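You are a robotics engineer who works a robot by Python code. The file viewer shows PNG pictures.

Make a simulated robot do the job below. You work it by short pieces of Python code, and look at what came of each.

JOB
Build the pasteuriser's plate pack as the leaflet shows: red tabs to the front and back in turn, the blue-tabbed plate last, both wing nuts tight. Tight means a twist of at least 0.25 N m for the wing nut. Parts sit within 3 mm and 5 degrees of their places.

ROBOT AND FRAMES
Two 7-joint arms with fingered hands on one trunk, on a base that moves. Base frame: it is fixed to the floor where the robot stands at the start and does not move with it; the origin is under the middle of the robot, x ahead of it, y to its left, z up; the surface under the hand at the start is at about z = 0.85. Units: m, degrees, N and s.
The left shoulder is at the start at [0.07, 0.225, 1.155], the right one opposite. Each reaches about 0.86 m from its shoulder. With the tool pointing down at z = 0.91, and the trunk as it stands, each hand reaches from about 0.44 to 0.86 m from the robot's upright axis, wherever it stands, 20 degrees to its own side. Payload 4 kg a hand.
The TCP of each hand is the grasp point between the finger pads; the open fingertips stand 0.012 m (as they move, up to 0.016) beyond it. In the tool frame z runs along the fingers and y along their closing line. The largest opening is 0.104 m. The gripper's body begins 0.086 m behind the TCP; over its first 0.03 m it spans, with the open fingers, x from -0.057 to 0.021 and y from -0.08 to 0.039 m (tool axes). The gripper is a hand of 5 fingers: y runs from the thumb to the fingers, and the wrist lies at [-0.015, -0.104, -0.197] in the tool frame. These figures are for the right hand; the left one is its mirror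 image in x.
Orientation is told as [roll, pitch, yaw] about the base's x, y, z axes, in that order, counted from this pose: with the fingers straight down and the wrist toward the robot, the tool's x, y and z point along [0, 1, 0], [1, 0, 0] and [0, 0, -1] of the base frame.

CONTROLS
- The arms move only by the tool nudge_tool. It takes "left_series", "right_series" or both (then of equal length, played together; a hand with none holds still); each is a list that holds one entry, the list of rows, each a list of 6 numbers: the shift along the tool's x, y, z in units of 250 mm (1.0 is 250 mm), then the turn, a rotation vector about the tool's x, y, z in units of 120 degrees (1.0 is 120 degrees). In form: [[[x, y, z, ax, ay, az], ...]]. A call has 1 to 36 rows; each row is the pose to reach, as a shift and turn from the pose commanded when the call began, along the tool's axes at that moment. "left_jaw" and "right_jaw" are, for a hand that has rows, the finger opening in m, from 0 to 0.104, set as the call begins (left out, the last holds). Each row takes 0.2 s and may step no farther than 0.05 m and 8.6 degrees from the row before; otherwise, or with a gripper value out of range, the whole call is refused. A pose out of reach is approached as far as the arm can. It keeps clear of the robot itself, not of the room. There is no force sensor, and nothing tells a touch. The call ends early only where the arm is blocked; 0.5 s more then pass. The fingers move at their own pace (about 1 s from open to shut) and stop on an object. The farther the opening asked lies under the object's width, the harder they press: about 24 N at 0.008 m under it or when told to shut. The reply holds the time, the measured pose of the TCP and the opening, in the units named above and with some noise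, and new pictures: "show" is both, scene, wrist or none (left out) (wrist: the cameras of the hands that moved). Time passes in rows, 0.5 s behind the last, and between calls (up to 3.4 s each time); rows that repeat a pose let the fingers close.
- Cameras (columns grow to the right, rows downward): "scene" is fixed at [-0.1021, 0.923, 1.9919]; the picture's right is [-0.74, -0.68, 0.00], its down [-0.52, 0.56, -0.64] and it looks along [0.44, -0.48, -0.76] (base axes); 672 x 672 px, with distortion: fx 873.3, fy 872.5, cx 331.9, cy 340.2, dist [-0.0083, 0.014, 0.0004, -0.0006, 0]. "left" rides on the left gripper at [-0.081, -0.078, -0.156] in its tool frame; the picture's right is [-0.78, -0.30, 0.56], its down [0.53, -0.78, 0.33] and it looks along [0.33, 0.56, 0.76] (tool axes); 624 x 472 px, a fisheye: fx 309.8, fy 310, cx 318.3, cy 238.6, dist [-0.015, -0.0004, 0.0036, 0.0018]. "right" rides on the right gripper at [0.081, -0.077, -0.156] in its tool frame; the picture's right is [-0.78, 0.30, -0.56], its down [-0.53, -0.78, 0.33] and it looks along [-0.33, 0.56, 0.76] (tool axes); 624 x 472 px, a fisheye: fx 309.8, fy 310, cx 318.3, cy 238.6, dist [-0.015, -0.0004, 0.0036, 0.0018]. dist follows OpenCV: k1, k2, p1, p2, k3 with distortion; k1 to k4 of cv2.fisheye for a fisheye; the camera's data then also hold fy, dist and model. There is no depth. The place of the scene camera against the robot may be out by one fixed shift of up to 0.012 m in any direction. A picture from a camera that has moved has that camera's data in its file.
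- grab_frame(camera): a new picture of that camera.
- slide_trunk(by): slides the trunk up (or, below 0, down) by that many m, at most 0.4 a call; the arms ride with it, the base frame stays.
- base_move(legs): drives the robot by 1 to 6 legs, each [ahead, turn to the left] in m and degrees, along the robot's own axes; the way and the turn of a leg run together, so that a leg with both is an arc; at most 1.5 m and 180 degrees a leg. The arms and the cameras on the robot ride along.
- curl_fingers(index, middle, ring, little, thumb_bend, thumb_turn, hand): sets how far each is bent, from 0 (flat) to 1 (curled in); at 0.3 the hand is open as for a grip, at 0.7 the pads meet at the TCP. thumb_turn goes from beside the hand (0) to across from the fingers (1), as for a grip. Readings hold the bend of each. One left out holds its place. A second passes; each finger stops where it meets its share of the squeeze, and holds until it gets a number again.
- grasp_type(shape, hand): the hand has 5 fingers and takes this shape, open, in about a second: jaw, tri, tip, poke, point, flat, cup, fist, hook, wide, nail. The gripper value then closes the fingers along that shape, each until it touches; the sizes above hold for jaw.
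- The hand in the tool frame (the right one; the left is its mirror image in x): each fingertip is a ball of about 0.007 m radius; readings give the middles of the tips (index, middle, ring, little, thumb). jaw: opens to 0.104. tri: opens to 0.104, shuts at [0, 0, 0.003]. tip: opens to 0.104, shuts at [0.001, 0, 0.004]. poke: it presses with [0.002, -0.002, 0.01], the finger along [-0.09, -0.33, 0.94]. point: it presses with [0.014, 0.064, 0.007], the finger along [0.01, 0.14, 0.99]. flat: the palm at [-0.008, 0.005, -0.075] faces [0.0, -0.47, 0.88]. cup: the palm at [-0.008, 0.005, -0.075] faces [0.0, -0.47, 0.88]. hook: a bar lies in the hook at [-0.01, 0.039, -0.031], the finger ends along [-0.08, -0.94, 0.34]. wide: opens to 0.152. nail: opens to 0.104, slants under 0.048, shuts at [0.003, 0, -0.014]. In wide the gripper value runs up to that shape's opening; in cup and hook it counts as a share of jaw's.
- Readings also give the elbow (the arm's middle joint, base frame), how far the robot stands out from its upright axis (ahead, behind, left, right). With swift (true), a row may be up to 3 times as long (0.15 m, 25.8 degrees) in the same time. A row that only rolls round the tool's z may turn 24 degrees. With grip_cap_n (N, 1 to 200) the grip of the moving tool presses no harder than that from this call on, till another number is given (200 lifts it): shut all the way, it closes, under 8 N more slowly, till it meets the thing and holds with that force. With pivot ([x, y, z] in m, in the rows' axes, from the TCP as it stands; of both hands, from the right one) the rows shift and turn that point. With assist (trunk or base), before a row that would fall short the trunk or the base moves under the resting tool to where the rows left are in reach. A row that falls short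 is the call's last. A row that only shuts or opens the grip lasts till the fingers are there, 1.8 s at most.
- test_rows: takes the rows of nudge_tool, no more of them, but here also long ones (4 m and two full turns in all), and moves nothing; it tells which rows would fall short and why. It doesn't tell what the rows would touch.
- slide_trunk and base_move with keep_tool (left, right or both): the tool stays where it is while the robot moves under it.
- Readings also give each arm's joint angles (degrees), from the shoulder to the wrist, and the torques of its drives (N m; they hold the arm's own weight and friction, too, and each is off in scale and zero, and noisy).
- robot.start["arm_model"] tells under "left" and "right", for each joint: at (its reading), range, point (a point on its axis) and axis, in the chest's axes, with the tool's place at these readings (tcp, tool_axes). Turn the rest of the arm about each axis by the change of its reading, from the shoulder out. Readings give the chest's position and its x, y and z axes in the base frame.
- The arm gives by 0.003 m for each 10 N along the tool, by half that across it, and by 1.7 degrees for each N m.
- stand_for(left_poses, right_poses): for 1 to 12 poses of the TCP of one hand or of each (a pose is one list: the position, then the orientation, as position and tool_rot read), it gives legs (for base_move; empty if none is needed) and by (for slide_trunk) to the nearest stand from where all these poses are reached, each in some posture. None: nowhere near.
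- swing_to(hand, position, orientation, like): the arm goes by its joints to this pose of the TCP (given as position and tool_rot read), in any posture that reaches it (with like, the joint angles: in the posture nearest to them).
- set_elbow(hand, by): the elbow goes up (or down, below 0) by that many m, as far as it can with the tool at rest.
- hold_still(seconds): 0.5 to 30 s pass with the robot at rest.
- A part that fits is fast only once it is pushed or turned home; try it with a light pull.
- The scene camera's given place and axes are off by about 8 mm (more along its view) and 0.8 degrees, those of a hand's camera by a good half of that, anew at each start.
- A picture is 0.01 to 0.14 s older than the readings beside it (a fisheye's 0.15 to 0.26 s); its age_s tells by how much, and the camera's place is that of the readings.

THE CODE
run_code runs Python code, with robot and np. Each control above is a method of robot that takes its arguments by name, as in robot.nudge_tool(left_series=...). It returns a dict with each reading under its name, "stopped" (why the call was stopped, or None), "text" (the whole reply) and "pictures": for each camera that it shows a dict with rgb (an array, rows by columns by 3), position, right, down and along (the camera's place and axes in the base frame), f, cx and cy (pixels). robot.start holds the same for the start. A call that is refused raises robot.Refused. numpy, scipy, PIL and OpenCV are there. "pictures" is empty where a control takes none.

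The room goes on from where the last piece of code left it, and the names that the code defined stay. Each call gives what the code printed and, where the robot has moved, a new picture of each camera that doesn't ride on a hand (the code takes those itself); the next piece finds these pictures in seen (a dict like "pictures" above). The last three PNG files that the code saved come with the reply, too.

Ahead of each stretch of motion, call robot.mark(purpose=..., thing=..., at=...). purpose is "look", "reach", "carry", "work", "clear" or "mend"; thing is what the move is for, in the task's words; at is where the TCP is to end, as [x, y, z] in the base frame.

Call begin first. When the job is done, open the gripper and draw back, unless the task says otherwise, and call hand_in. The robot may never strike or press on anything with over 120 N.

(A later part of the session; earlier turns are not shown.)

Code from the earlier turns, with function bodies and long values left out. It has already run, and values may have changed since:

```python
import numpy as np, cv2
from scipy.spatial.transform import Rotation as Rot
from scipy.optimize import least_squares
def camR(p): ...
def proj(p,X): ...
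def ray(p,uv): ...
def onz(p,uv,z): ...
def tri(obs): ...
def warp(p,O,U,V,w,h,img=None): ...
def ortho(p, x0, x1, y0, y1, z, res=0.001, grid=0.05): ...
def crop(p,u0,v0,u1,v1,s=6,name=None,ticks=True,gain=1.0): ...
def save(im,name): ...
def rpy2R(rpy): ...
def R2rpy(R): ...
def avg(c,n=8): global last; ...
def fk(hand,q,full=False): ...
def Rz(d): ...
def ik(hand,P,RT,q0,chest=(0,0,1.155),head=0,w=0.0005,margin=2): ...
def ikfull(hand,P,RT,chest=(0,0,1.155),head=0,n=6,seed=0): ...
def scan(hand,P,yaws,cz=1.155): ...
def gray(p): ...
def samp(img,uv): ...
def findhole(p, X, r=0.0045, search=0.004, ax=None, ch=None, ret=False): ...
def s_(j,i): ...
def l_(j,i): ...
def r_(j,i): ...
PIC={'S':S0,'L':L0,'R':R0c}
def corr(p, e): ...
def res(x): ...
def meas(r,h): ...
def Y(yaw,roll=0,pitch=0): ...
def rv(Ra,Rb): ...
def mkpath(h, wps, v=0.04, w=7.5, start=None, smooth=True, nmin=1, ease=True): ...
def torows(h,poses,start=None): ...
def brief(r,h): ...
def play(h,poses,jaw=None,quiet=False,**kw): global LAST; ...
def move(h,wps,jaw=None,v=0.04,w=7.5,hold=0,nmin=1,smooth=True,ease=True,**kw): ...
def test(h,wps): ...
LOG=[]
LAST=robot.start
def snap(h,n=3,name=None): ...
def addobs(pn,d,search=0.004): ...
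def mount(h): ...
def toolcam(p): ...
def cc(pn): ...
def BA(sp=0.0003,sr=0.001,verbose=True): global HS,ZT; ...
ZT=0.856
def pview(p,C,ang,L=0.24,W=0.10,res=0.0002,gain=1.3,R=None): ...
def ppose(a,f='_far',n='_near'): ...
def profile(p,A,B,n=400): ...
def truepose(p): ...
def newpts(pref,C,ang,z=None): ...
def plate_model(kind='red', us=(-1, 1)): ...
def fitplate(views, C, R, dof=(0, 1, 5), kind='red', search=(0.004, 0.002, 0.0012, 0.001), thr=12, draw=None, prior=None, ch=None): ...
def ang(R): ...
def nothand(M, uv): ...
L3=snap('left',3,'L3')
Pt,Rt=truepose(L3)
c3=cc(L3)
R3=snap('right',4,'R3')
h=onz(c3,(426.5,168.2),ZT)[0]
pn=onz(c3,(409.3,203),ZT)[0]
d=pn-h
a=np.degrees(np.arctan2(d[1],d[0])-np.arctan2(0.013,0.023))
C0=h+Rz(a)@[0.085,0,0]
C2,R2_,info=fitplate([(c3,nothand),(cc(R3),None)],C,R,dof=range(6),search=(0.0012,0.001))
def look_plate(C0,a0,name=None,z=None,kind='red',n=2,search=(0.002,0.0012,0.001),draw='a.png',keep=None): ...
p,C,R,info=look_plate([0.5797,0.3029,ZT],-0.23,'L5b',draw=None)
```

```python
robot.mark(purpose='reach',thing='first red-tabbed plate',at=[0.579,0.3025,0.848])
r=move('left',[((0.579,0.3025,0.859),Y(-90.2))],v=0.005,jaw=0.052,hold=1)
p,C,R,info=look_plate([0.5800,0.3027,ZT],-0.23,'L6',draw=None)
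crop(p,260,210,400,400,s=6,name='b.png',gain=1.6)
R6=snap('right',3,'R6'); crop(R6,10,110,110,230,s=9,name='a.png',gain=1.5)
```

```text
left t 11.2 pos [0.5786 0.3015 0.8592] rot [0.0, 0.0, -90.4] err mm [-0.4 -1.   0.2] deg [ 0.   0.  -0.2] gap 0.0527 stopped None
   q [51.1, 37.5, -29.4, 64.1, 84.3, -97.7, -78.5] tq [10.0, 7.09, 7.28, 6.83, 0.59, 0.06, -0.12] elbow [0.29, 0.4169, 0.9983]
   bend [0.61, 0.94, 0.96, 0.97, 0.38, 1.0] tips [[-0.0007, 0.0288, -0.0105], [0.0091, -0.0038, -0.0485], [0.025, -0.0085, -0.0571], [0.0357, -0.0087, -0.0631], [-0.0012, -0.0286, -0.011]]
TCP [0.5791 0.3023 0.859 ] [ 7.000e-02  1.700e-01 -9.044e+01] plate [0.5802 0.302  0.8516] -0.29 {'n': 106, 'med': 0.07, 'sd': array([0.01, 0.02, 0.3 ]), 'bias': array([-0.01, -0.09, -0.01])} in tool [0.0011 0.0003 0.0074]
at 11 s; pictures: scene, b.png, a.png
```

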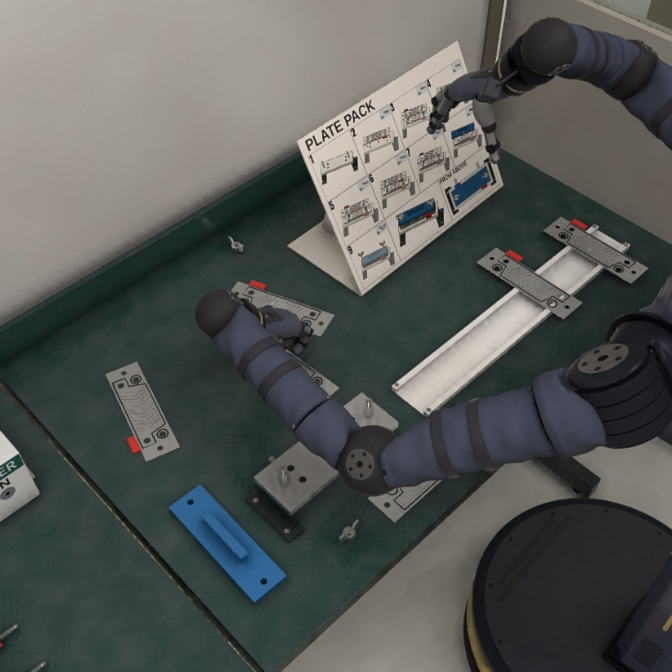

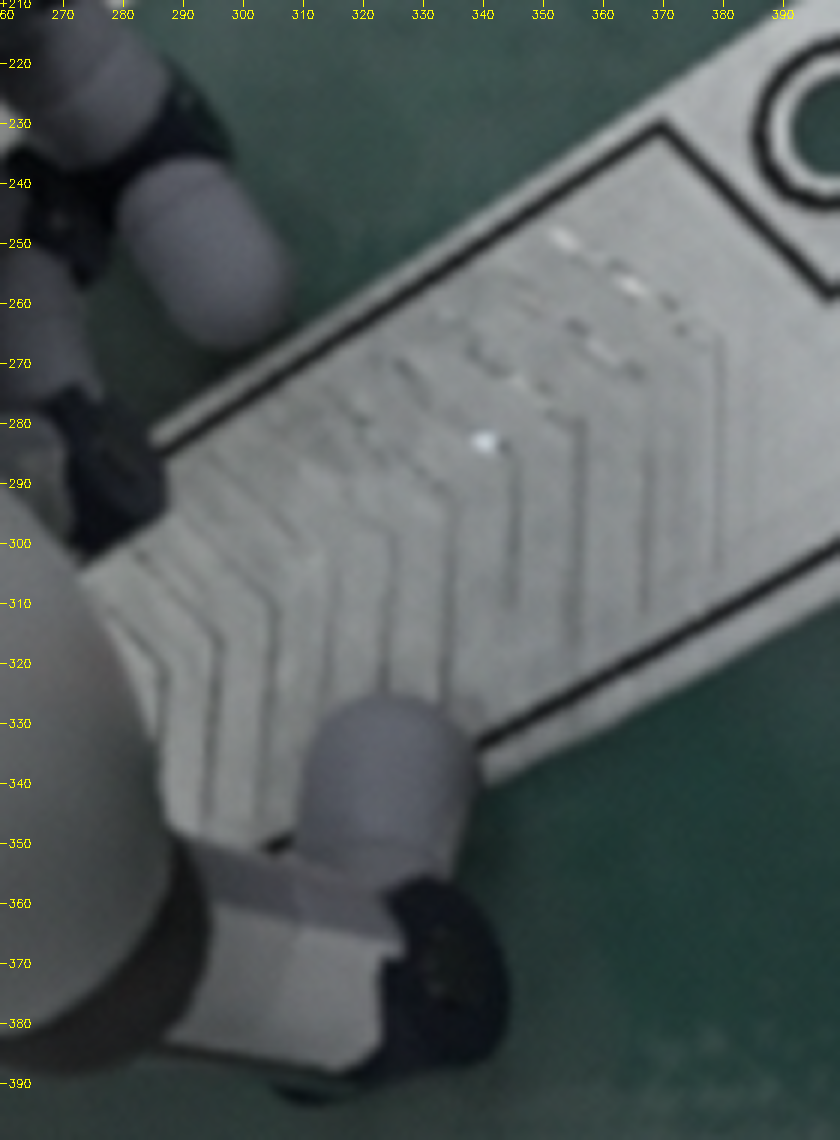

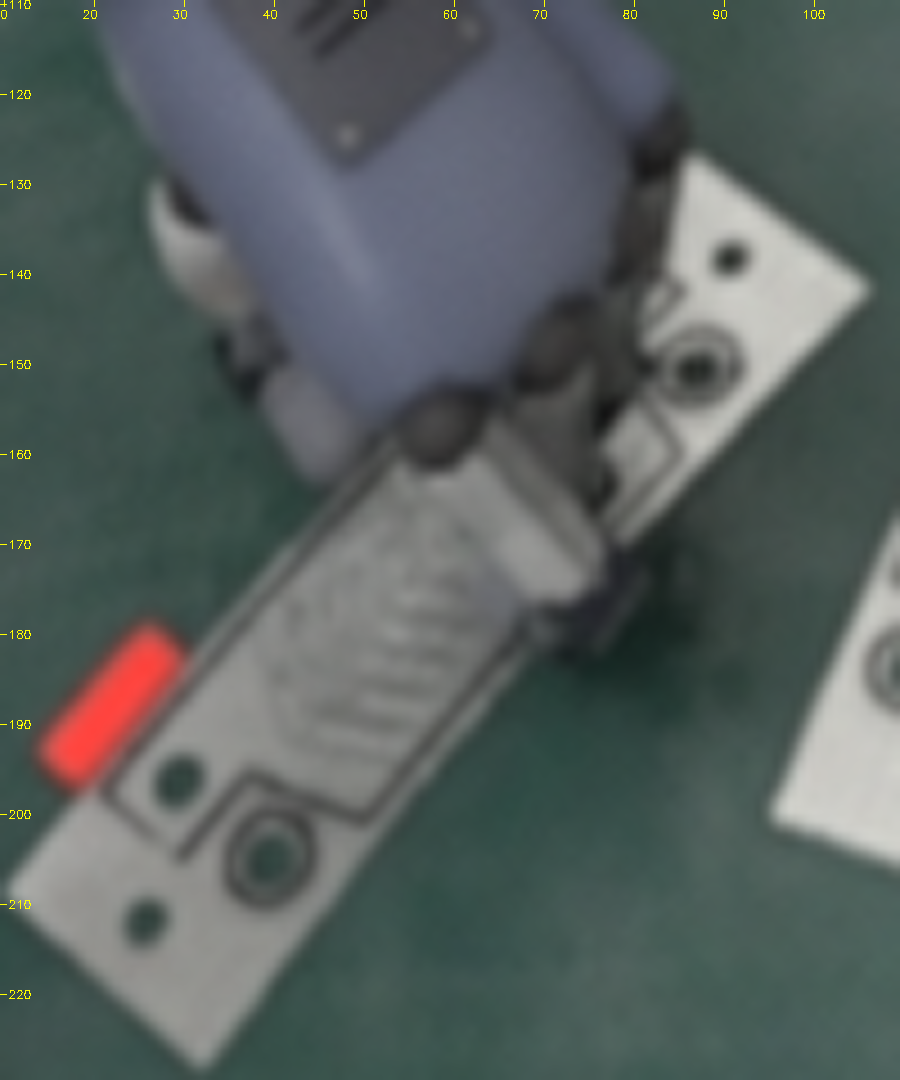

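```python
r=move('left',[((0.579,0.3021,0.849),Y(-90.2))],v=0.0035,jaw=0.0575,hold=1)
p,C,R,info=look_plate([0.5802,0.302,ZT],-0.23,'L7',draw=None)
print(r['chest position'],r['chest axes'])
crop(p,260,210,400,400,s=6,name='b.png',gain=1.6)
R7=snap('right',3,'R7'); crop(R7,10,110,110,230,s=9,name='a.png',gain=1.5)
```

```text
left t 12.2 pos [0.5788 0.3008 0.8513] rot [0.1, 0.0, -90.5] err mm [-0.2 -1.3  2.3] deg [-0.  -0.1 -0.3] gap 0.0569 stopped None
   q [50.5, 37.3, -29.4, 63.7, 84.1, -96.9, -79.3] tq [8.71, 5.64, 6.02, 5.16, 0.3, 0.22, -0.24] elbow [0.2845, 0.4166, 0.9959]
   bend [0.52, 0.93, 0.95, 0.96, 0.38, 1.0] tips [[0.0, 0.0357, -0.007], [0.0091, -0.0041, -0.0467], [0.0254, -0.007, -0.0563], [0.0374, -0.0075, -0.0622], [0.0, -0.0368, -0.0078]]
TCP [0.5794 0.3012 0.8517] [ 7.000e-02  4.000e-02 -9.047e+01] plate [0.5809 0.3013 0.8516] -0.23 {'n': 99, 'med': 0.07, 'sd': array([0.01, 0.02, 0.35]), 'bias': array([ 0.05, -0.11,  0.02])} in tool [ 0.0015 -0.0001  0.0001]
[-0.0006, -0.0, 1.1543] [[1.0, 0.0, 0.0003], [0.0, 1.0, 0.0001], [-0.0003, -0.0001, 1.0]]
at 12 s; pictures: scene, b.png, a.png
```

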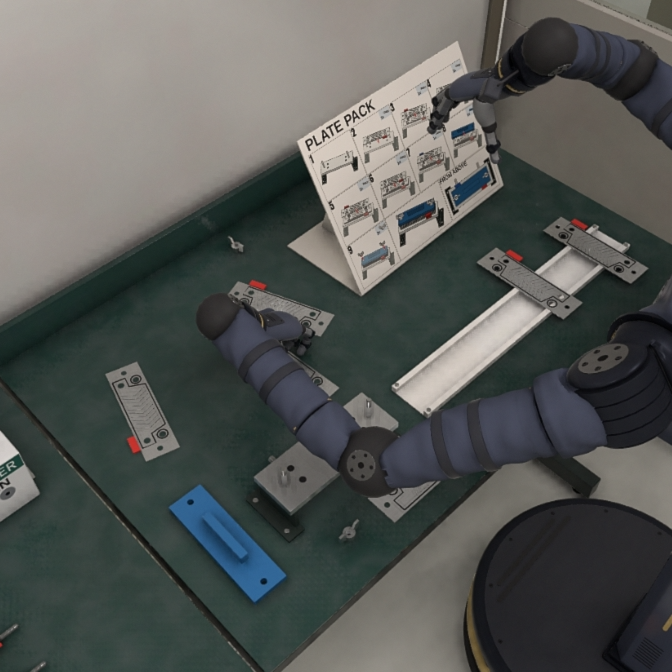

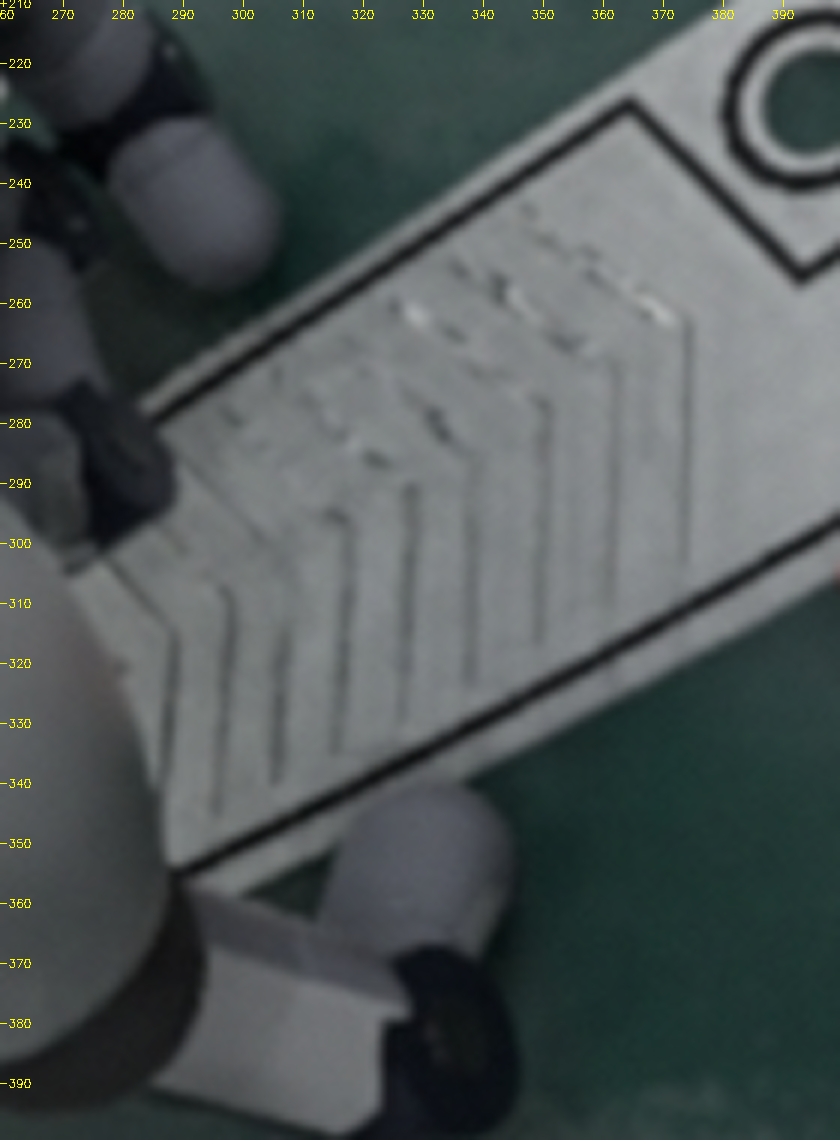

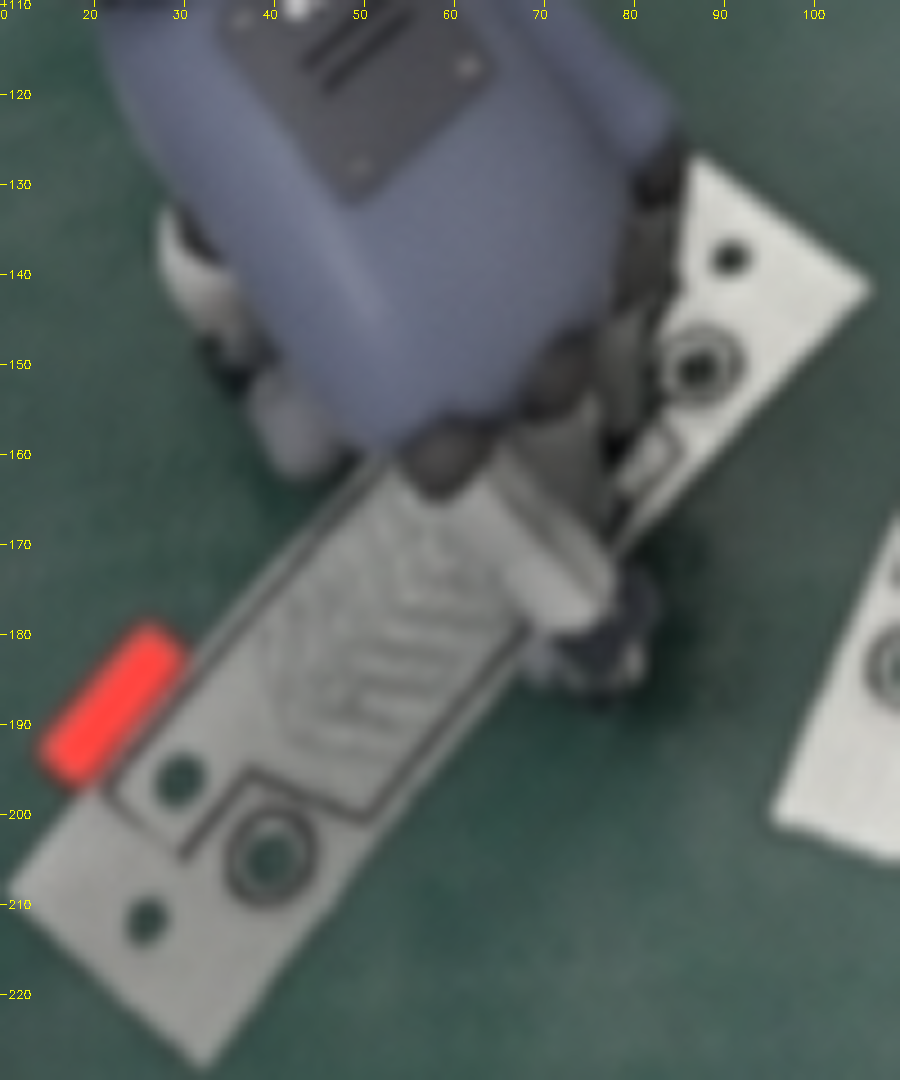

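```python
robot.mark(purpose='reach',thing='first red-tabbed plate',at=[0.579,0.3021,0.846])
Rg=Y(-90.2)
r=play('left',[(np.array([0.579,0.3021,z]),Rg) for z in (0.8465,0.8452,0.8452,0.8452,0.8452)],jaw=0.0,grip_cap_n=5)
p,C,R,info=look_plate([0.5809,0.3013,ZT],-0.23,'L8',draw=None)
crop(p,260,210,400,400,s=6,name='b.png',gain=1.6)
R7=snap('right',3); crop(R7,10,110,110,230,s=9,name='a.png',gain=1.5)
```

```text
left t 13.7 pos [0.5792 0.3008 0.8455] rot [0.0, 0.2, -90.4] err mm [ 0.2 -1.3  0.3] deg [ 0.2 -0.  -0.2] gap 0.0493 stopped None
   q [50.2, 37.1, -29.6, 63.4, 83.8, -96.6, -79.7] tq [9.6, 7.76, 6.64, 6.06, 0.39, -0.07, -0.15] elbow [0.2883, 0.4139, 0.9958]
   bend [0.58, 0.98, 1.0, 1.0, 0.38, 1.0] tips [[-0.0007, 0.0323, -0.0132], [0.0097, -0.0031, -0.0546], [0.0257, -0.0084, -0.062], [0.0353, -0.007, -0.0684], [-0.0012, -0.0323, -0.0129]]
TCP [0.5789 0.3013 0.846 ] [-1.000e-02  1.600e-01 -9.041e+01] plate [0.58   0.3008 0.8516] 0.1 {'n': 96, 'med': 0.08, 'sd': array([0.02, 0.02, 0.37]), 'bias': array([-0.07, -0.07, -0.  ])} in tool [ 0.0011  0.0004 -0.0056]
at 14 s; pictures: scene, b.png, a.png
```

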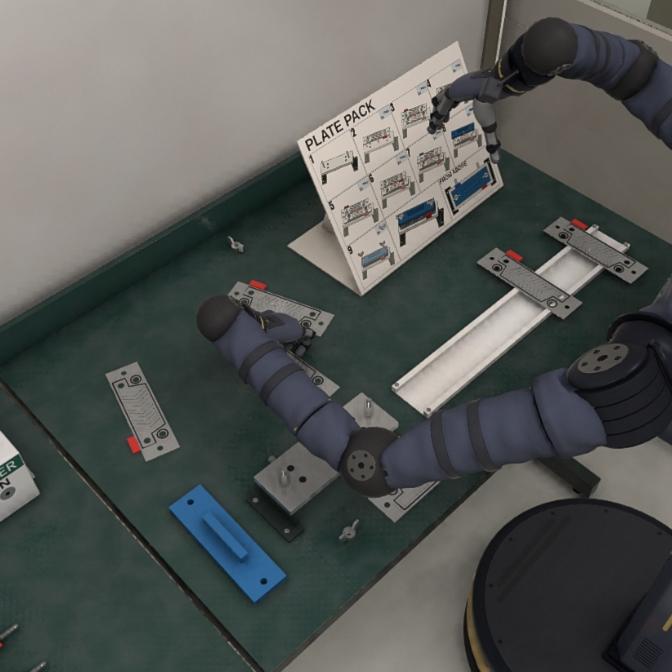

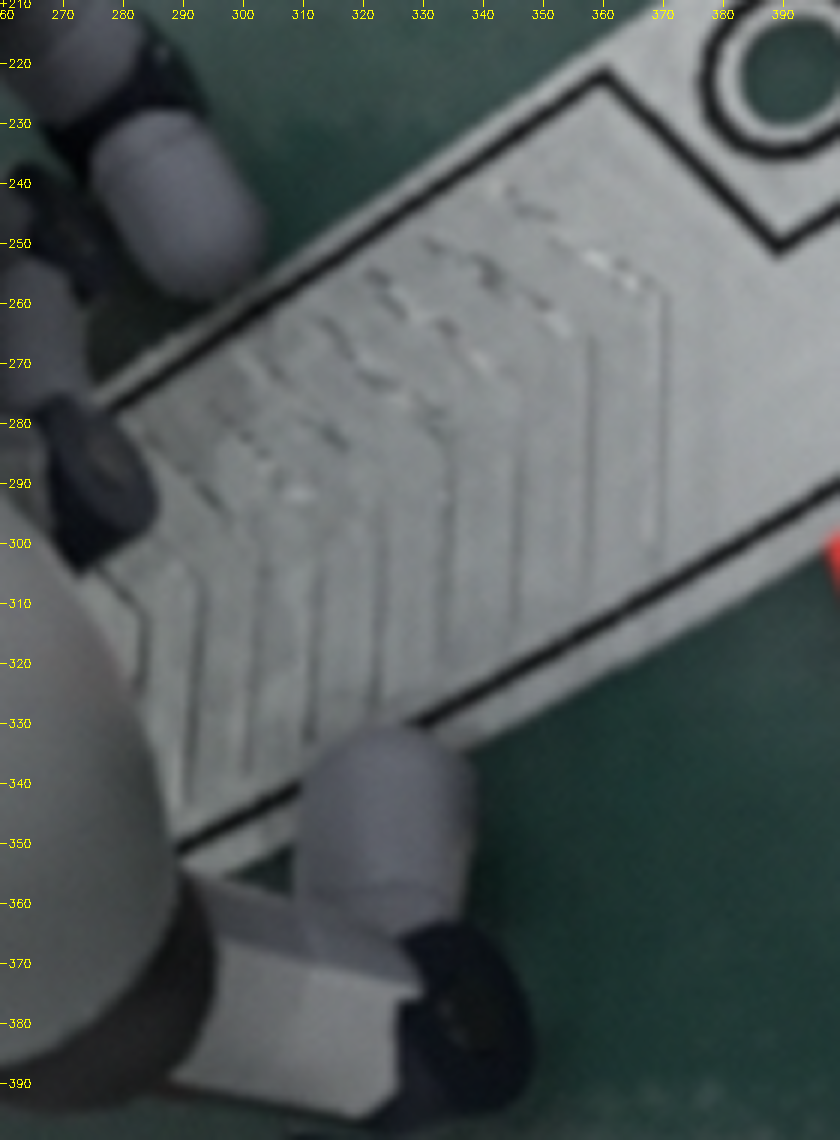

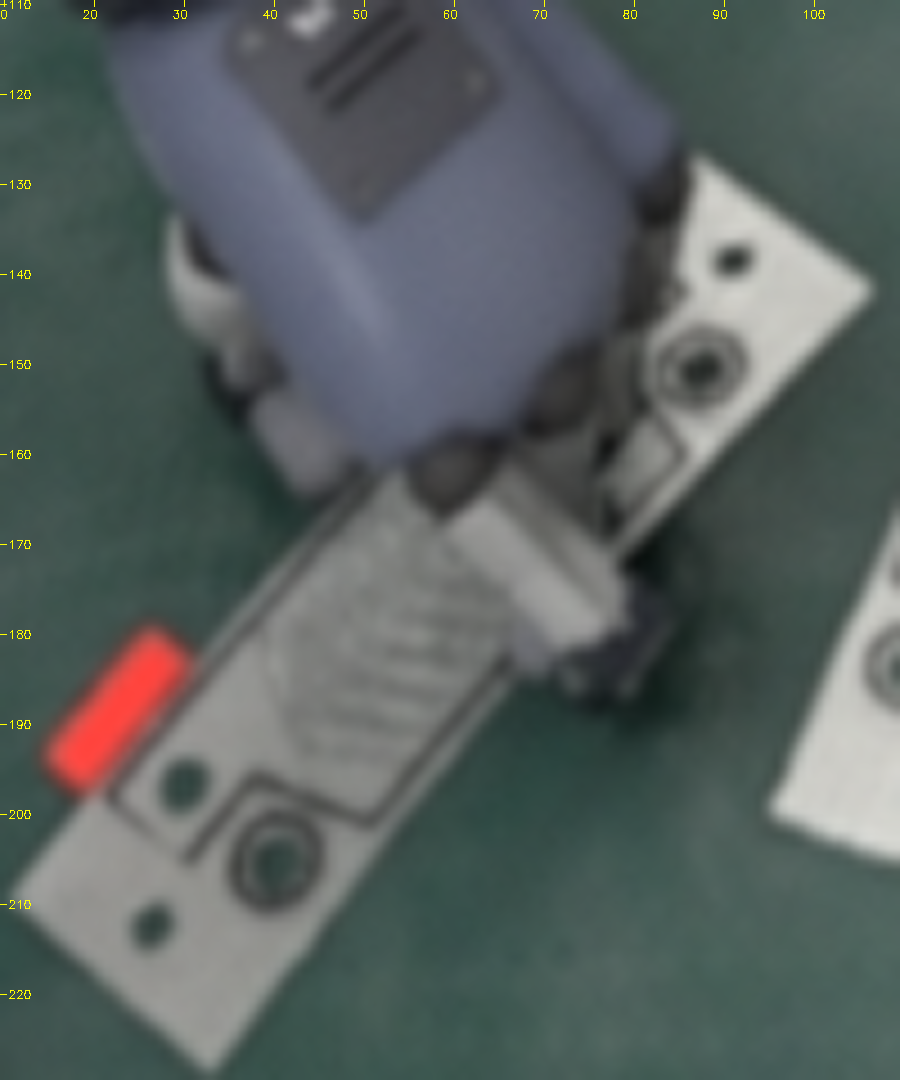

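```python
robot.mark(purpose='carry',thing='first red-tabbed plate',at=[0.579,0.3021,0.885])
r=play('left',[(np.array([0.579,0.3021,z]),Rg) for z in (0.850,0.857,0.865,0.873,0.881,0.885,0.885)])
p=snap('left',3,'L9'); Pt,Rt=truepose(p); print(Pt.round(4))
crop(p,230,130,520,420,s=4,name='b.png',gain=1.3)
R7=snap('right',3,'R9'); crop(R7,0,90,130,240,s=7,name='a.png',gain=1.5)
```

```text
left t 15.5 pos [0.5795 0.3017 0.885 ] rot [0.0, 0.1, -90.4] err mm [ 0.5 -0.4  0. ] deg [ 0.1 -0.  -0.2] gap 0.0493 stopped None
   q [53.1, 37.8, -28.7, 65.7, 84.9, -100.0, -76.0] tq [10.76, 5.81, 7.34, 6.41, 0.59, 0.06, -0.16] elbow [0.2909, 0.4192, 1.0065]
   bend [0.59, 1.0, 1.0, 1.0, 0.38, 1.0] tips [[-0.0007, 0.0323, -0.0132], [0.0093, -0.0028, -0.0572], [0.0249, -0.0061, -0.0639], [0.0366, -0.0067, -0.0689], [-0.0012, -0.0323, -0.0129]]
[0.5789 0.3017 0.8853]
at 16 s; pictures: scene, b.png, a.png
```

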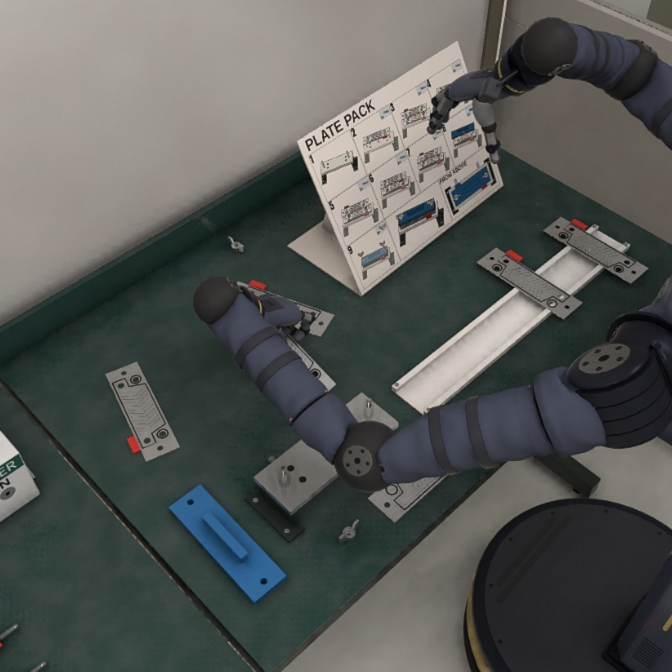

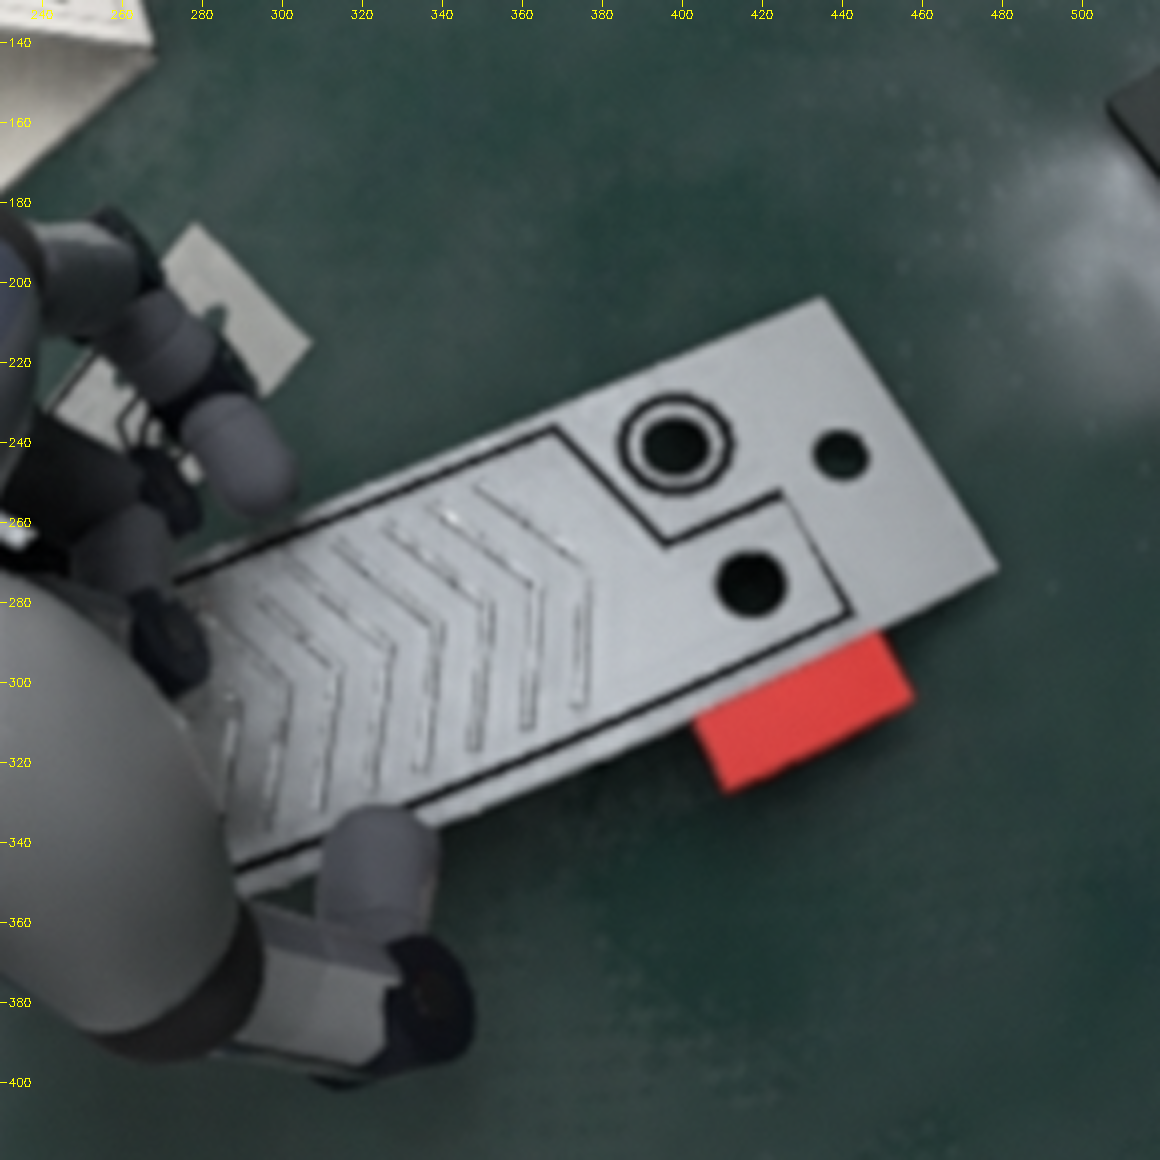

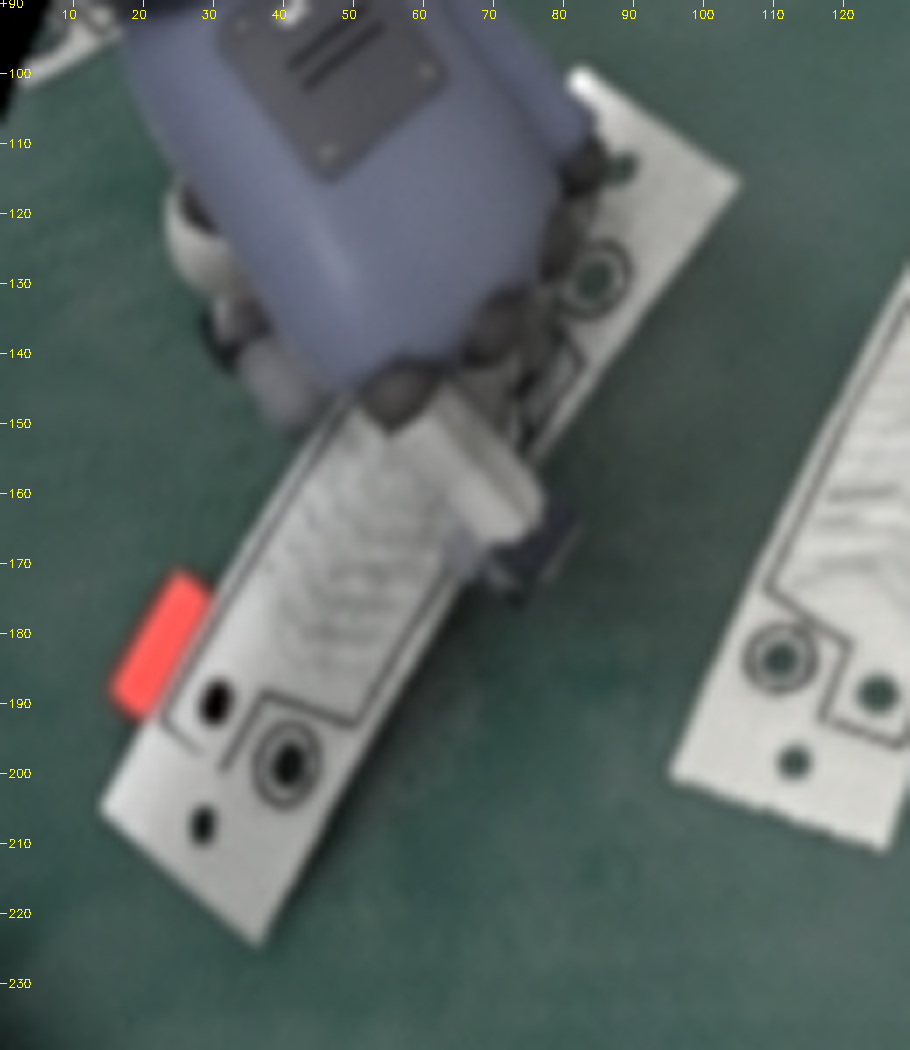

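```python
def coarse(p,pts,C0,R0_):
    # pts: list of (plate point, pixel)
    def f(x): return (proj(p,x[:3]+np.array([a for a,b in pts])@(Rot.from_rotvec(x[3:]).as_matrix()@R0_).T)-np.array([b for a,b in pts])).ravel()
    s=least_squares(f,np.r_[C0,0,0,0],x_scale=0.01); return s.x[:3],Rot.from_rotvec(s.x[3:]).as_matrix()@R0_,s.fun.round(1)
c9=cc(PIC['L9'])
C,R,e=coarse(c9,[([-.085,0,0],(439.8,243)),([-.062,.013,0],(417.3,275.3)),([-.098,.028,0],(479.5,271.3)),([-.098,-.028,0],(435,203.3)),([-.062,-.013,0],(398.3,240.8))],[0.58,0.301,0.89],Rot.from_euler('y',-22,degrees=True).as_matrix()); print(e)
C,R,info=fitplate([(c9,nothand),(cc(PIC['R9']),None)],C,R,dof=range(6),search=(0.002,0.0012,0.001),draw='a.png'); print(C.round(4),Rot.from_matrix(R).as_euler('xyz',degrees=True),info)
C,R,info=fitplate([(c9,nothand)],C,R,dof=range(6),search=(0.0012,0.001)); print(C.round(4),Rot.from_matrix(R).as_euler('xyz',degrees=True),info)
Pt,Rt=truepose(PIC['L9']); print('in tool',Rt.T@(C-Pt),'low end',C+R@[-0.098,0,0])
```

```text
[-0.   0.1 -0.  -0.1  0.   0.  -0.  -0.   0.   0. ]
[0.5812 0.3013 0.8901] [  1.26661076 -22.50411825   0.36676653] {'n': 248, 'med': 0.12, 'sd': array([0.06, 0.03, 0.06, 1.65, 1.18, 0.9 ]), 'bias': array([0.36, 0.42, 0.47])}
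[0.5808 0.3014 0.8897] [ -0.50322614 -22.42143251   0.39488194] {'n': 97, 'med': 0.07, 'sd': array([0.05, 0.14, 0.33, 1.86, 1.3 , 0.99]), 'bias': array([-0.03,  0.02,  0.13])}
in tool [ 0.00185615  0.00029593 -0.00436323] low end [0.49018874 0.30078125 0.85231196]
at 16 s; pictures: a.png
```

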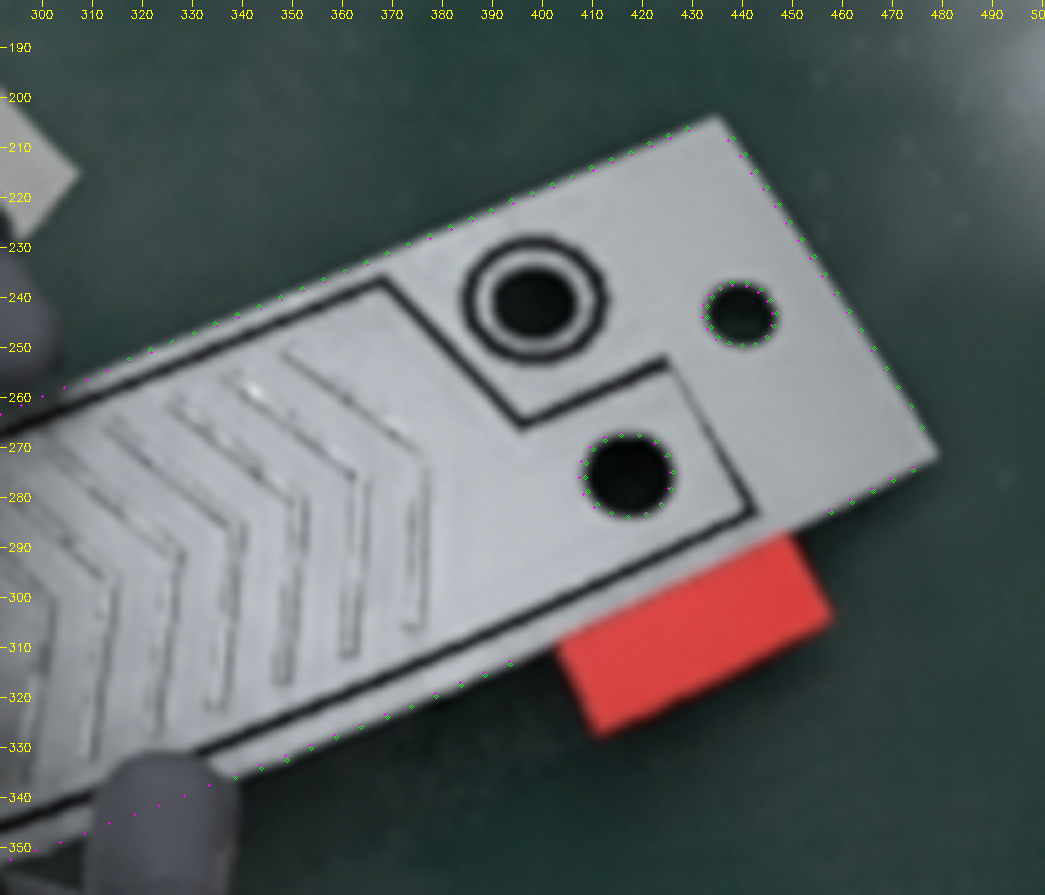

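```python
robot.mark(purpose='mend',thing='first red-tabbed plate',at=[0.579,0.3021,0.847])
r=play('left',[(np.array([0.579,0.3021,z]),Rg) for z in (0.878,0.868,0.858,0.851,0.8475)])
r=robot.curl_fingers(little=0.74,hand='left'); LAST=r; LOG.append(r); brief(r,'left'); print(r['left_shape'])
p=snap('left',3,'L10'); Pt,Rt=truepose(p); print(Pt.round(4))
C,R,info=fitplate([(cc(p),nothand)],[0.580,0.301,0.852],Rz(0.3),search=(0.002,0.0012))
C,R,info=fitplate([(cc(p),nothand)],C,R,dof=range(6),search=(0.0012,0.001)); print(C.round(4),Rot.from_matrix(R).as_euler('xyz',degrees=True),info,'in tool',Rt.T@(C-Pt))
crop(p,210,130,520,420,s=4,name='b.png',gain=1.3)
R7=snap('right',3); crop(R7,0,90,130,240,s=7,name='a.png',gain=1.5)
```

```text
left t 17.0 pos [0.5787 0.3018 0.847 ] rot [0.0, 0.1, -90.5] err mm [-0.3 -0.3 -0.5] deg [ 0.1 -0.  -0.3] gap 0.026 stopped None
   q [50.1, 37.0, -29.2, 63.4, 83.6, -96.9, -79.6] tq [10.01, 6.49, 7.13, 6.93, 0.59, 0.07, -0.05] elbow [0.2885, 0.4154, 0.997]
   bend [0.72, 0.93, 0.95, 0.96, 0.5, 1.0] tips [[-0.0015, 0.0173, -0.014], [0.0088, -0.0044, -0.0471], [0.0254, -0.0068, -0.0556], [0.0358, -0.0078, -0.0623], [-0.0022, -0.0218, -0.0147]]
left t 18.3 pos [0.5787 0.3018 0.8473] rot [0.0, 0.1, -90.5] err mm [-0.3 -0.3 -0.2] deg [ 0.1 -0.  -0.3] gap 0.0161 stopped None
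   q [50.2, 37.0, -29.2, 63.5, 83.6, -96.9, -79.6] tq [10.29, 6.95, 7.09, 6.61, 0.61, 0.02, -0.13] elbow [0.2885, 0.4154, 0.997]
   bend [0.73, 0.93, 0.95, 0.93, 0.5, 1.0] tips [[-0.0033, 0.0139, -0.013], [0.0088, -0.0044, -0.0471], [0.0254, -0.0068, -0.0556], [0.0359, -0.0083, -0.0558], [-0.0017, -0.0189, -0.015]]
fingers
[0.578  0.3003 0.8475]
[0.5815 0.2937 0.8519] [-0.29763554 -0.03076814 -2.39857887] {'n': 93, 'med': 0.08, 'sd': array([0.02, 0.14, 0.28, 1.81, 1.88, 0.87]), 'bias': array([-0.04, -0.14, -0.03])} in tool [ 0.00355251  0.00660881 -0.00440071]
at 18 s; pictures: scene, b.png, a.png
```

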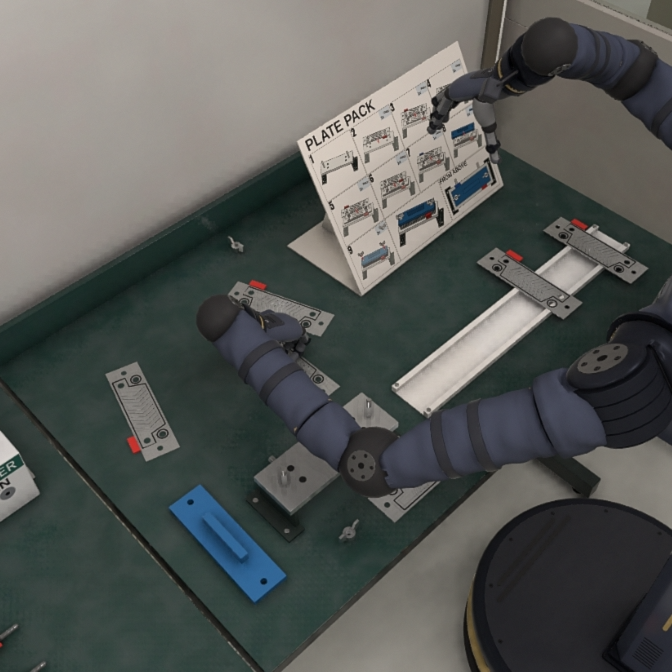

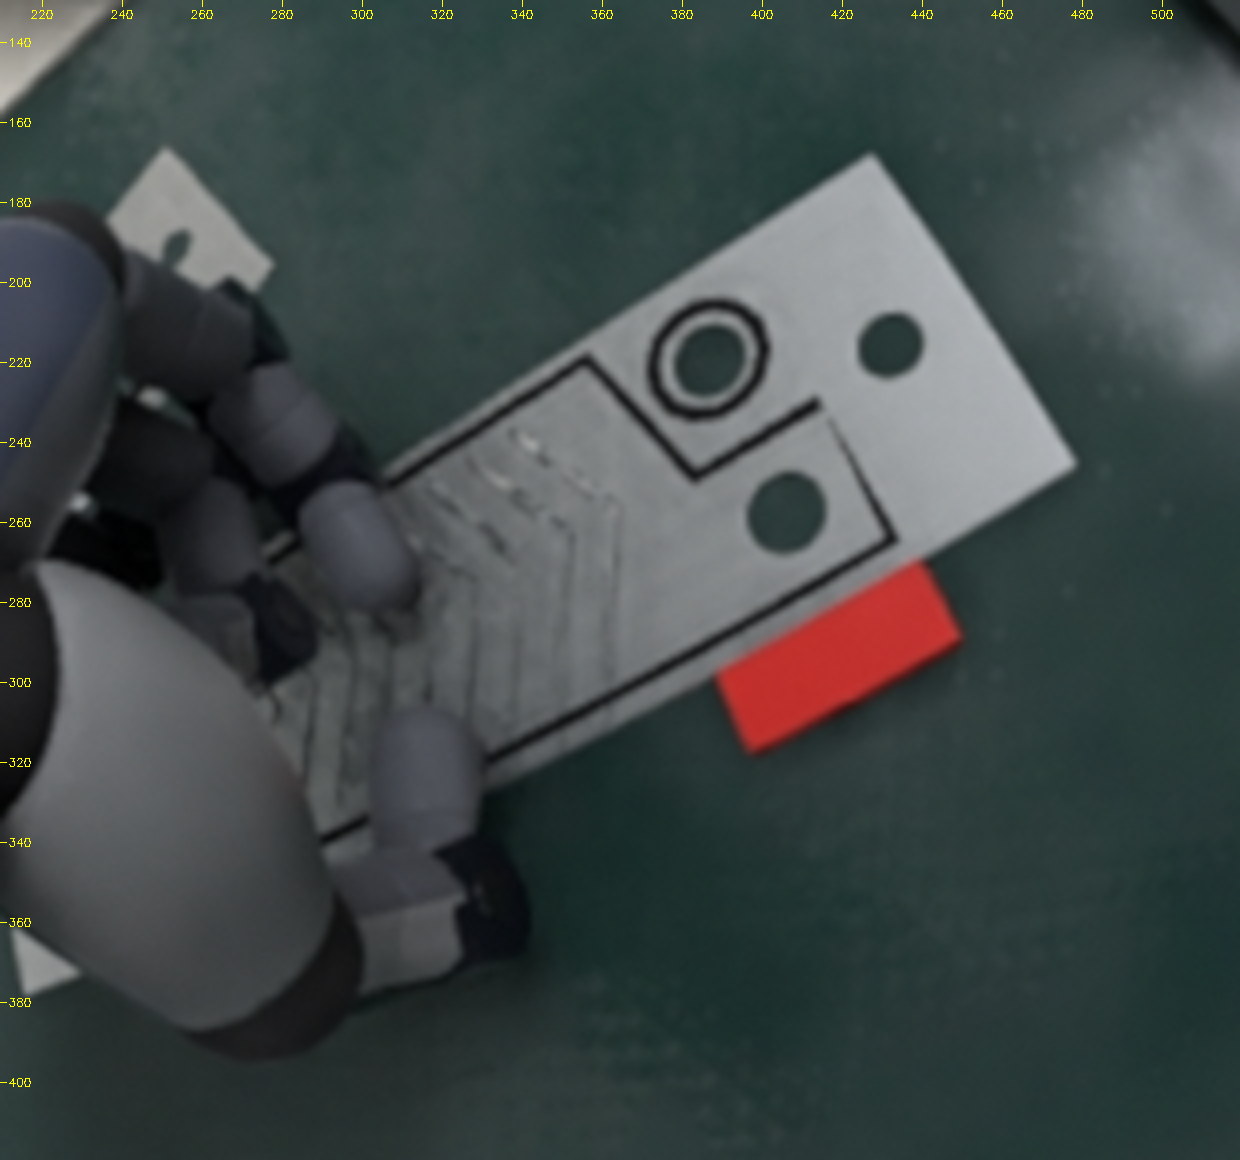

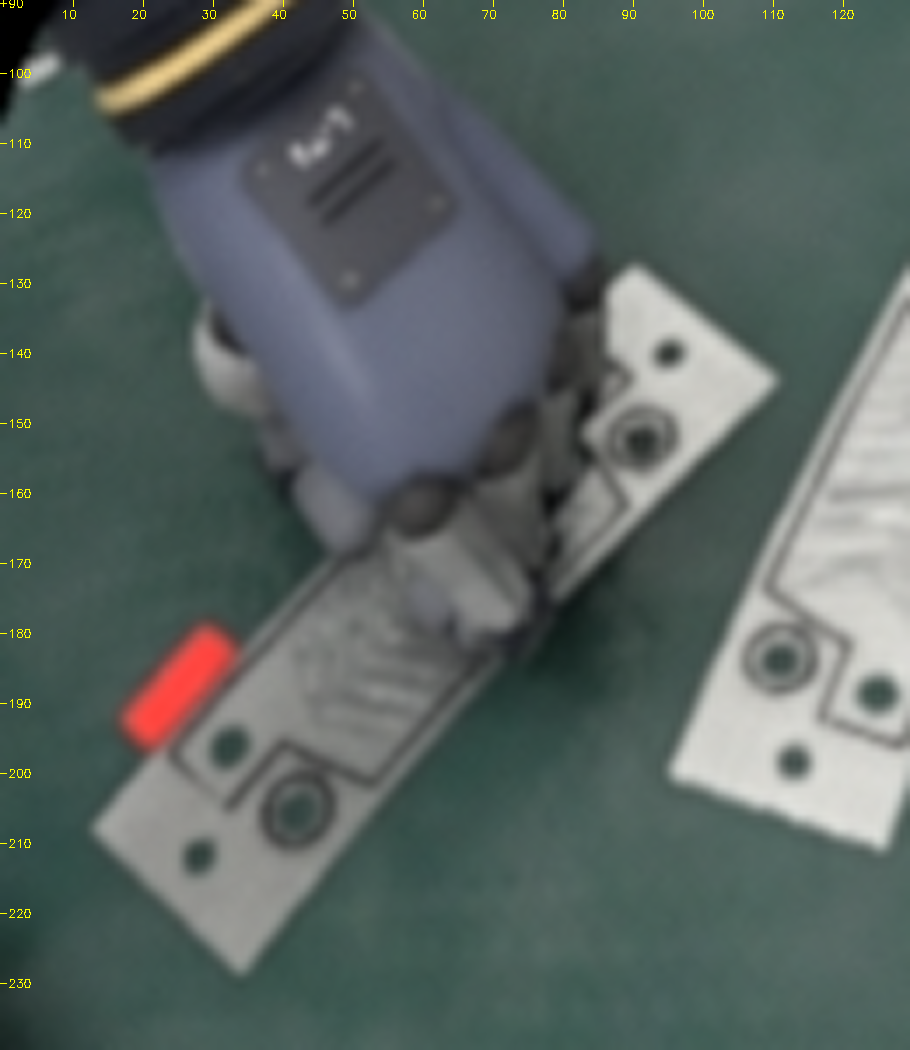

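```python
robot.mark(purpose='mend',thing='first red-tabbed plate',at=[0.5775,0.2942,0.845])
r=play('left',[(np.array([0.579,0.3021,z]),Rg) for z in (0.856,0.866)],quiet=True)
Rg=Y(-92.3); G=np.array([0.5778,0.2946,0])
r=move('left',[((0.5783,0.297,0.868),Rg),(G+[0,0,0.860],Rg)],v=0.004,jaw=0.058,hold=1,grip_cap_n=200)
print(r['left_shape'])
p,C,R,info=look_plate([0.5815,0.2937,ZT],-2.4,'L11',draw=None)
crop(p,210,130,520,420,s=4,name='b.png',gain=1.3)
```

```text
left t 20.9 pos [0.5776 0.2933 0.8597] rot [0.0, 0.0, -92.1] err mm [-0.2 -1.3 -0.3] deg [0.  0.  0.2] gap 0.0586 stopped None
   q [51.1, 36.7, -29.2, 64.7, 83.9, -98.6, -78.8] tq [10.67, 5.8, 7.07, 6.29, 0.57, -0.01, -0.16] elbow [0.2922, 0.4129, 1.0026]
   bend [0.52, 0.93, 0.95, 0.96, 0.38, 1.0] tips [[0.0004, 0.0366, -0.0063], [0.0088, -0.0044, -0.0471], [0.0254, -0.0068, -0.0556], [0.0356, -0.0085, -0.0613], [0.0, -0.0359, -0.0071]]
nail
TCP [0.578  0.2948 0.8591] [ 1.000e-02  1.100e-01 -9.201e+01] plate [0.5831 0.2962 0.8516] -2.31 {'n': 104, 'med': 0.08, 'sd': array([0.02, 0.03, 0.42]), 'bias': array([-0.21, -0.04,  0.02])} in tool [ 0.005  -0.0016  0.0075]
at 21 s; pictures: scene, b.png
```

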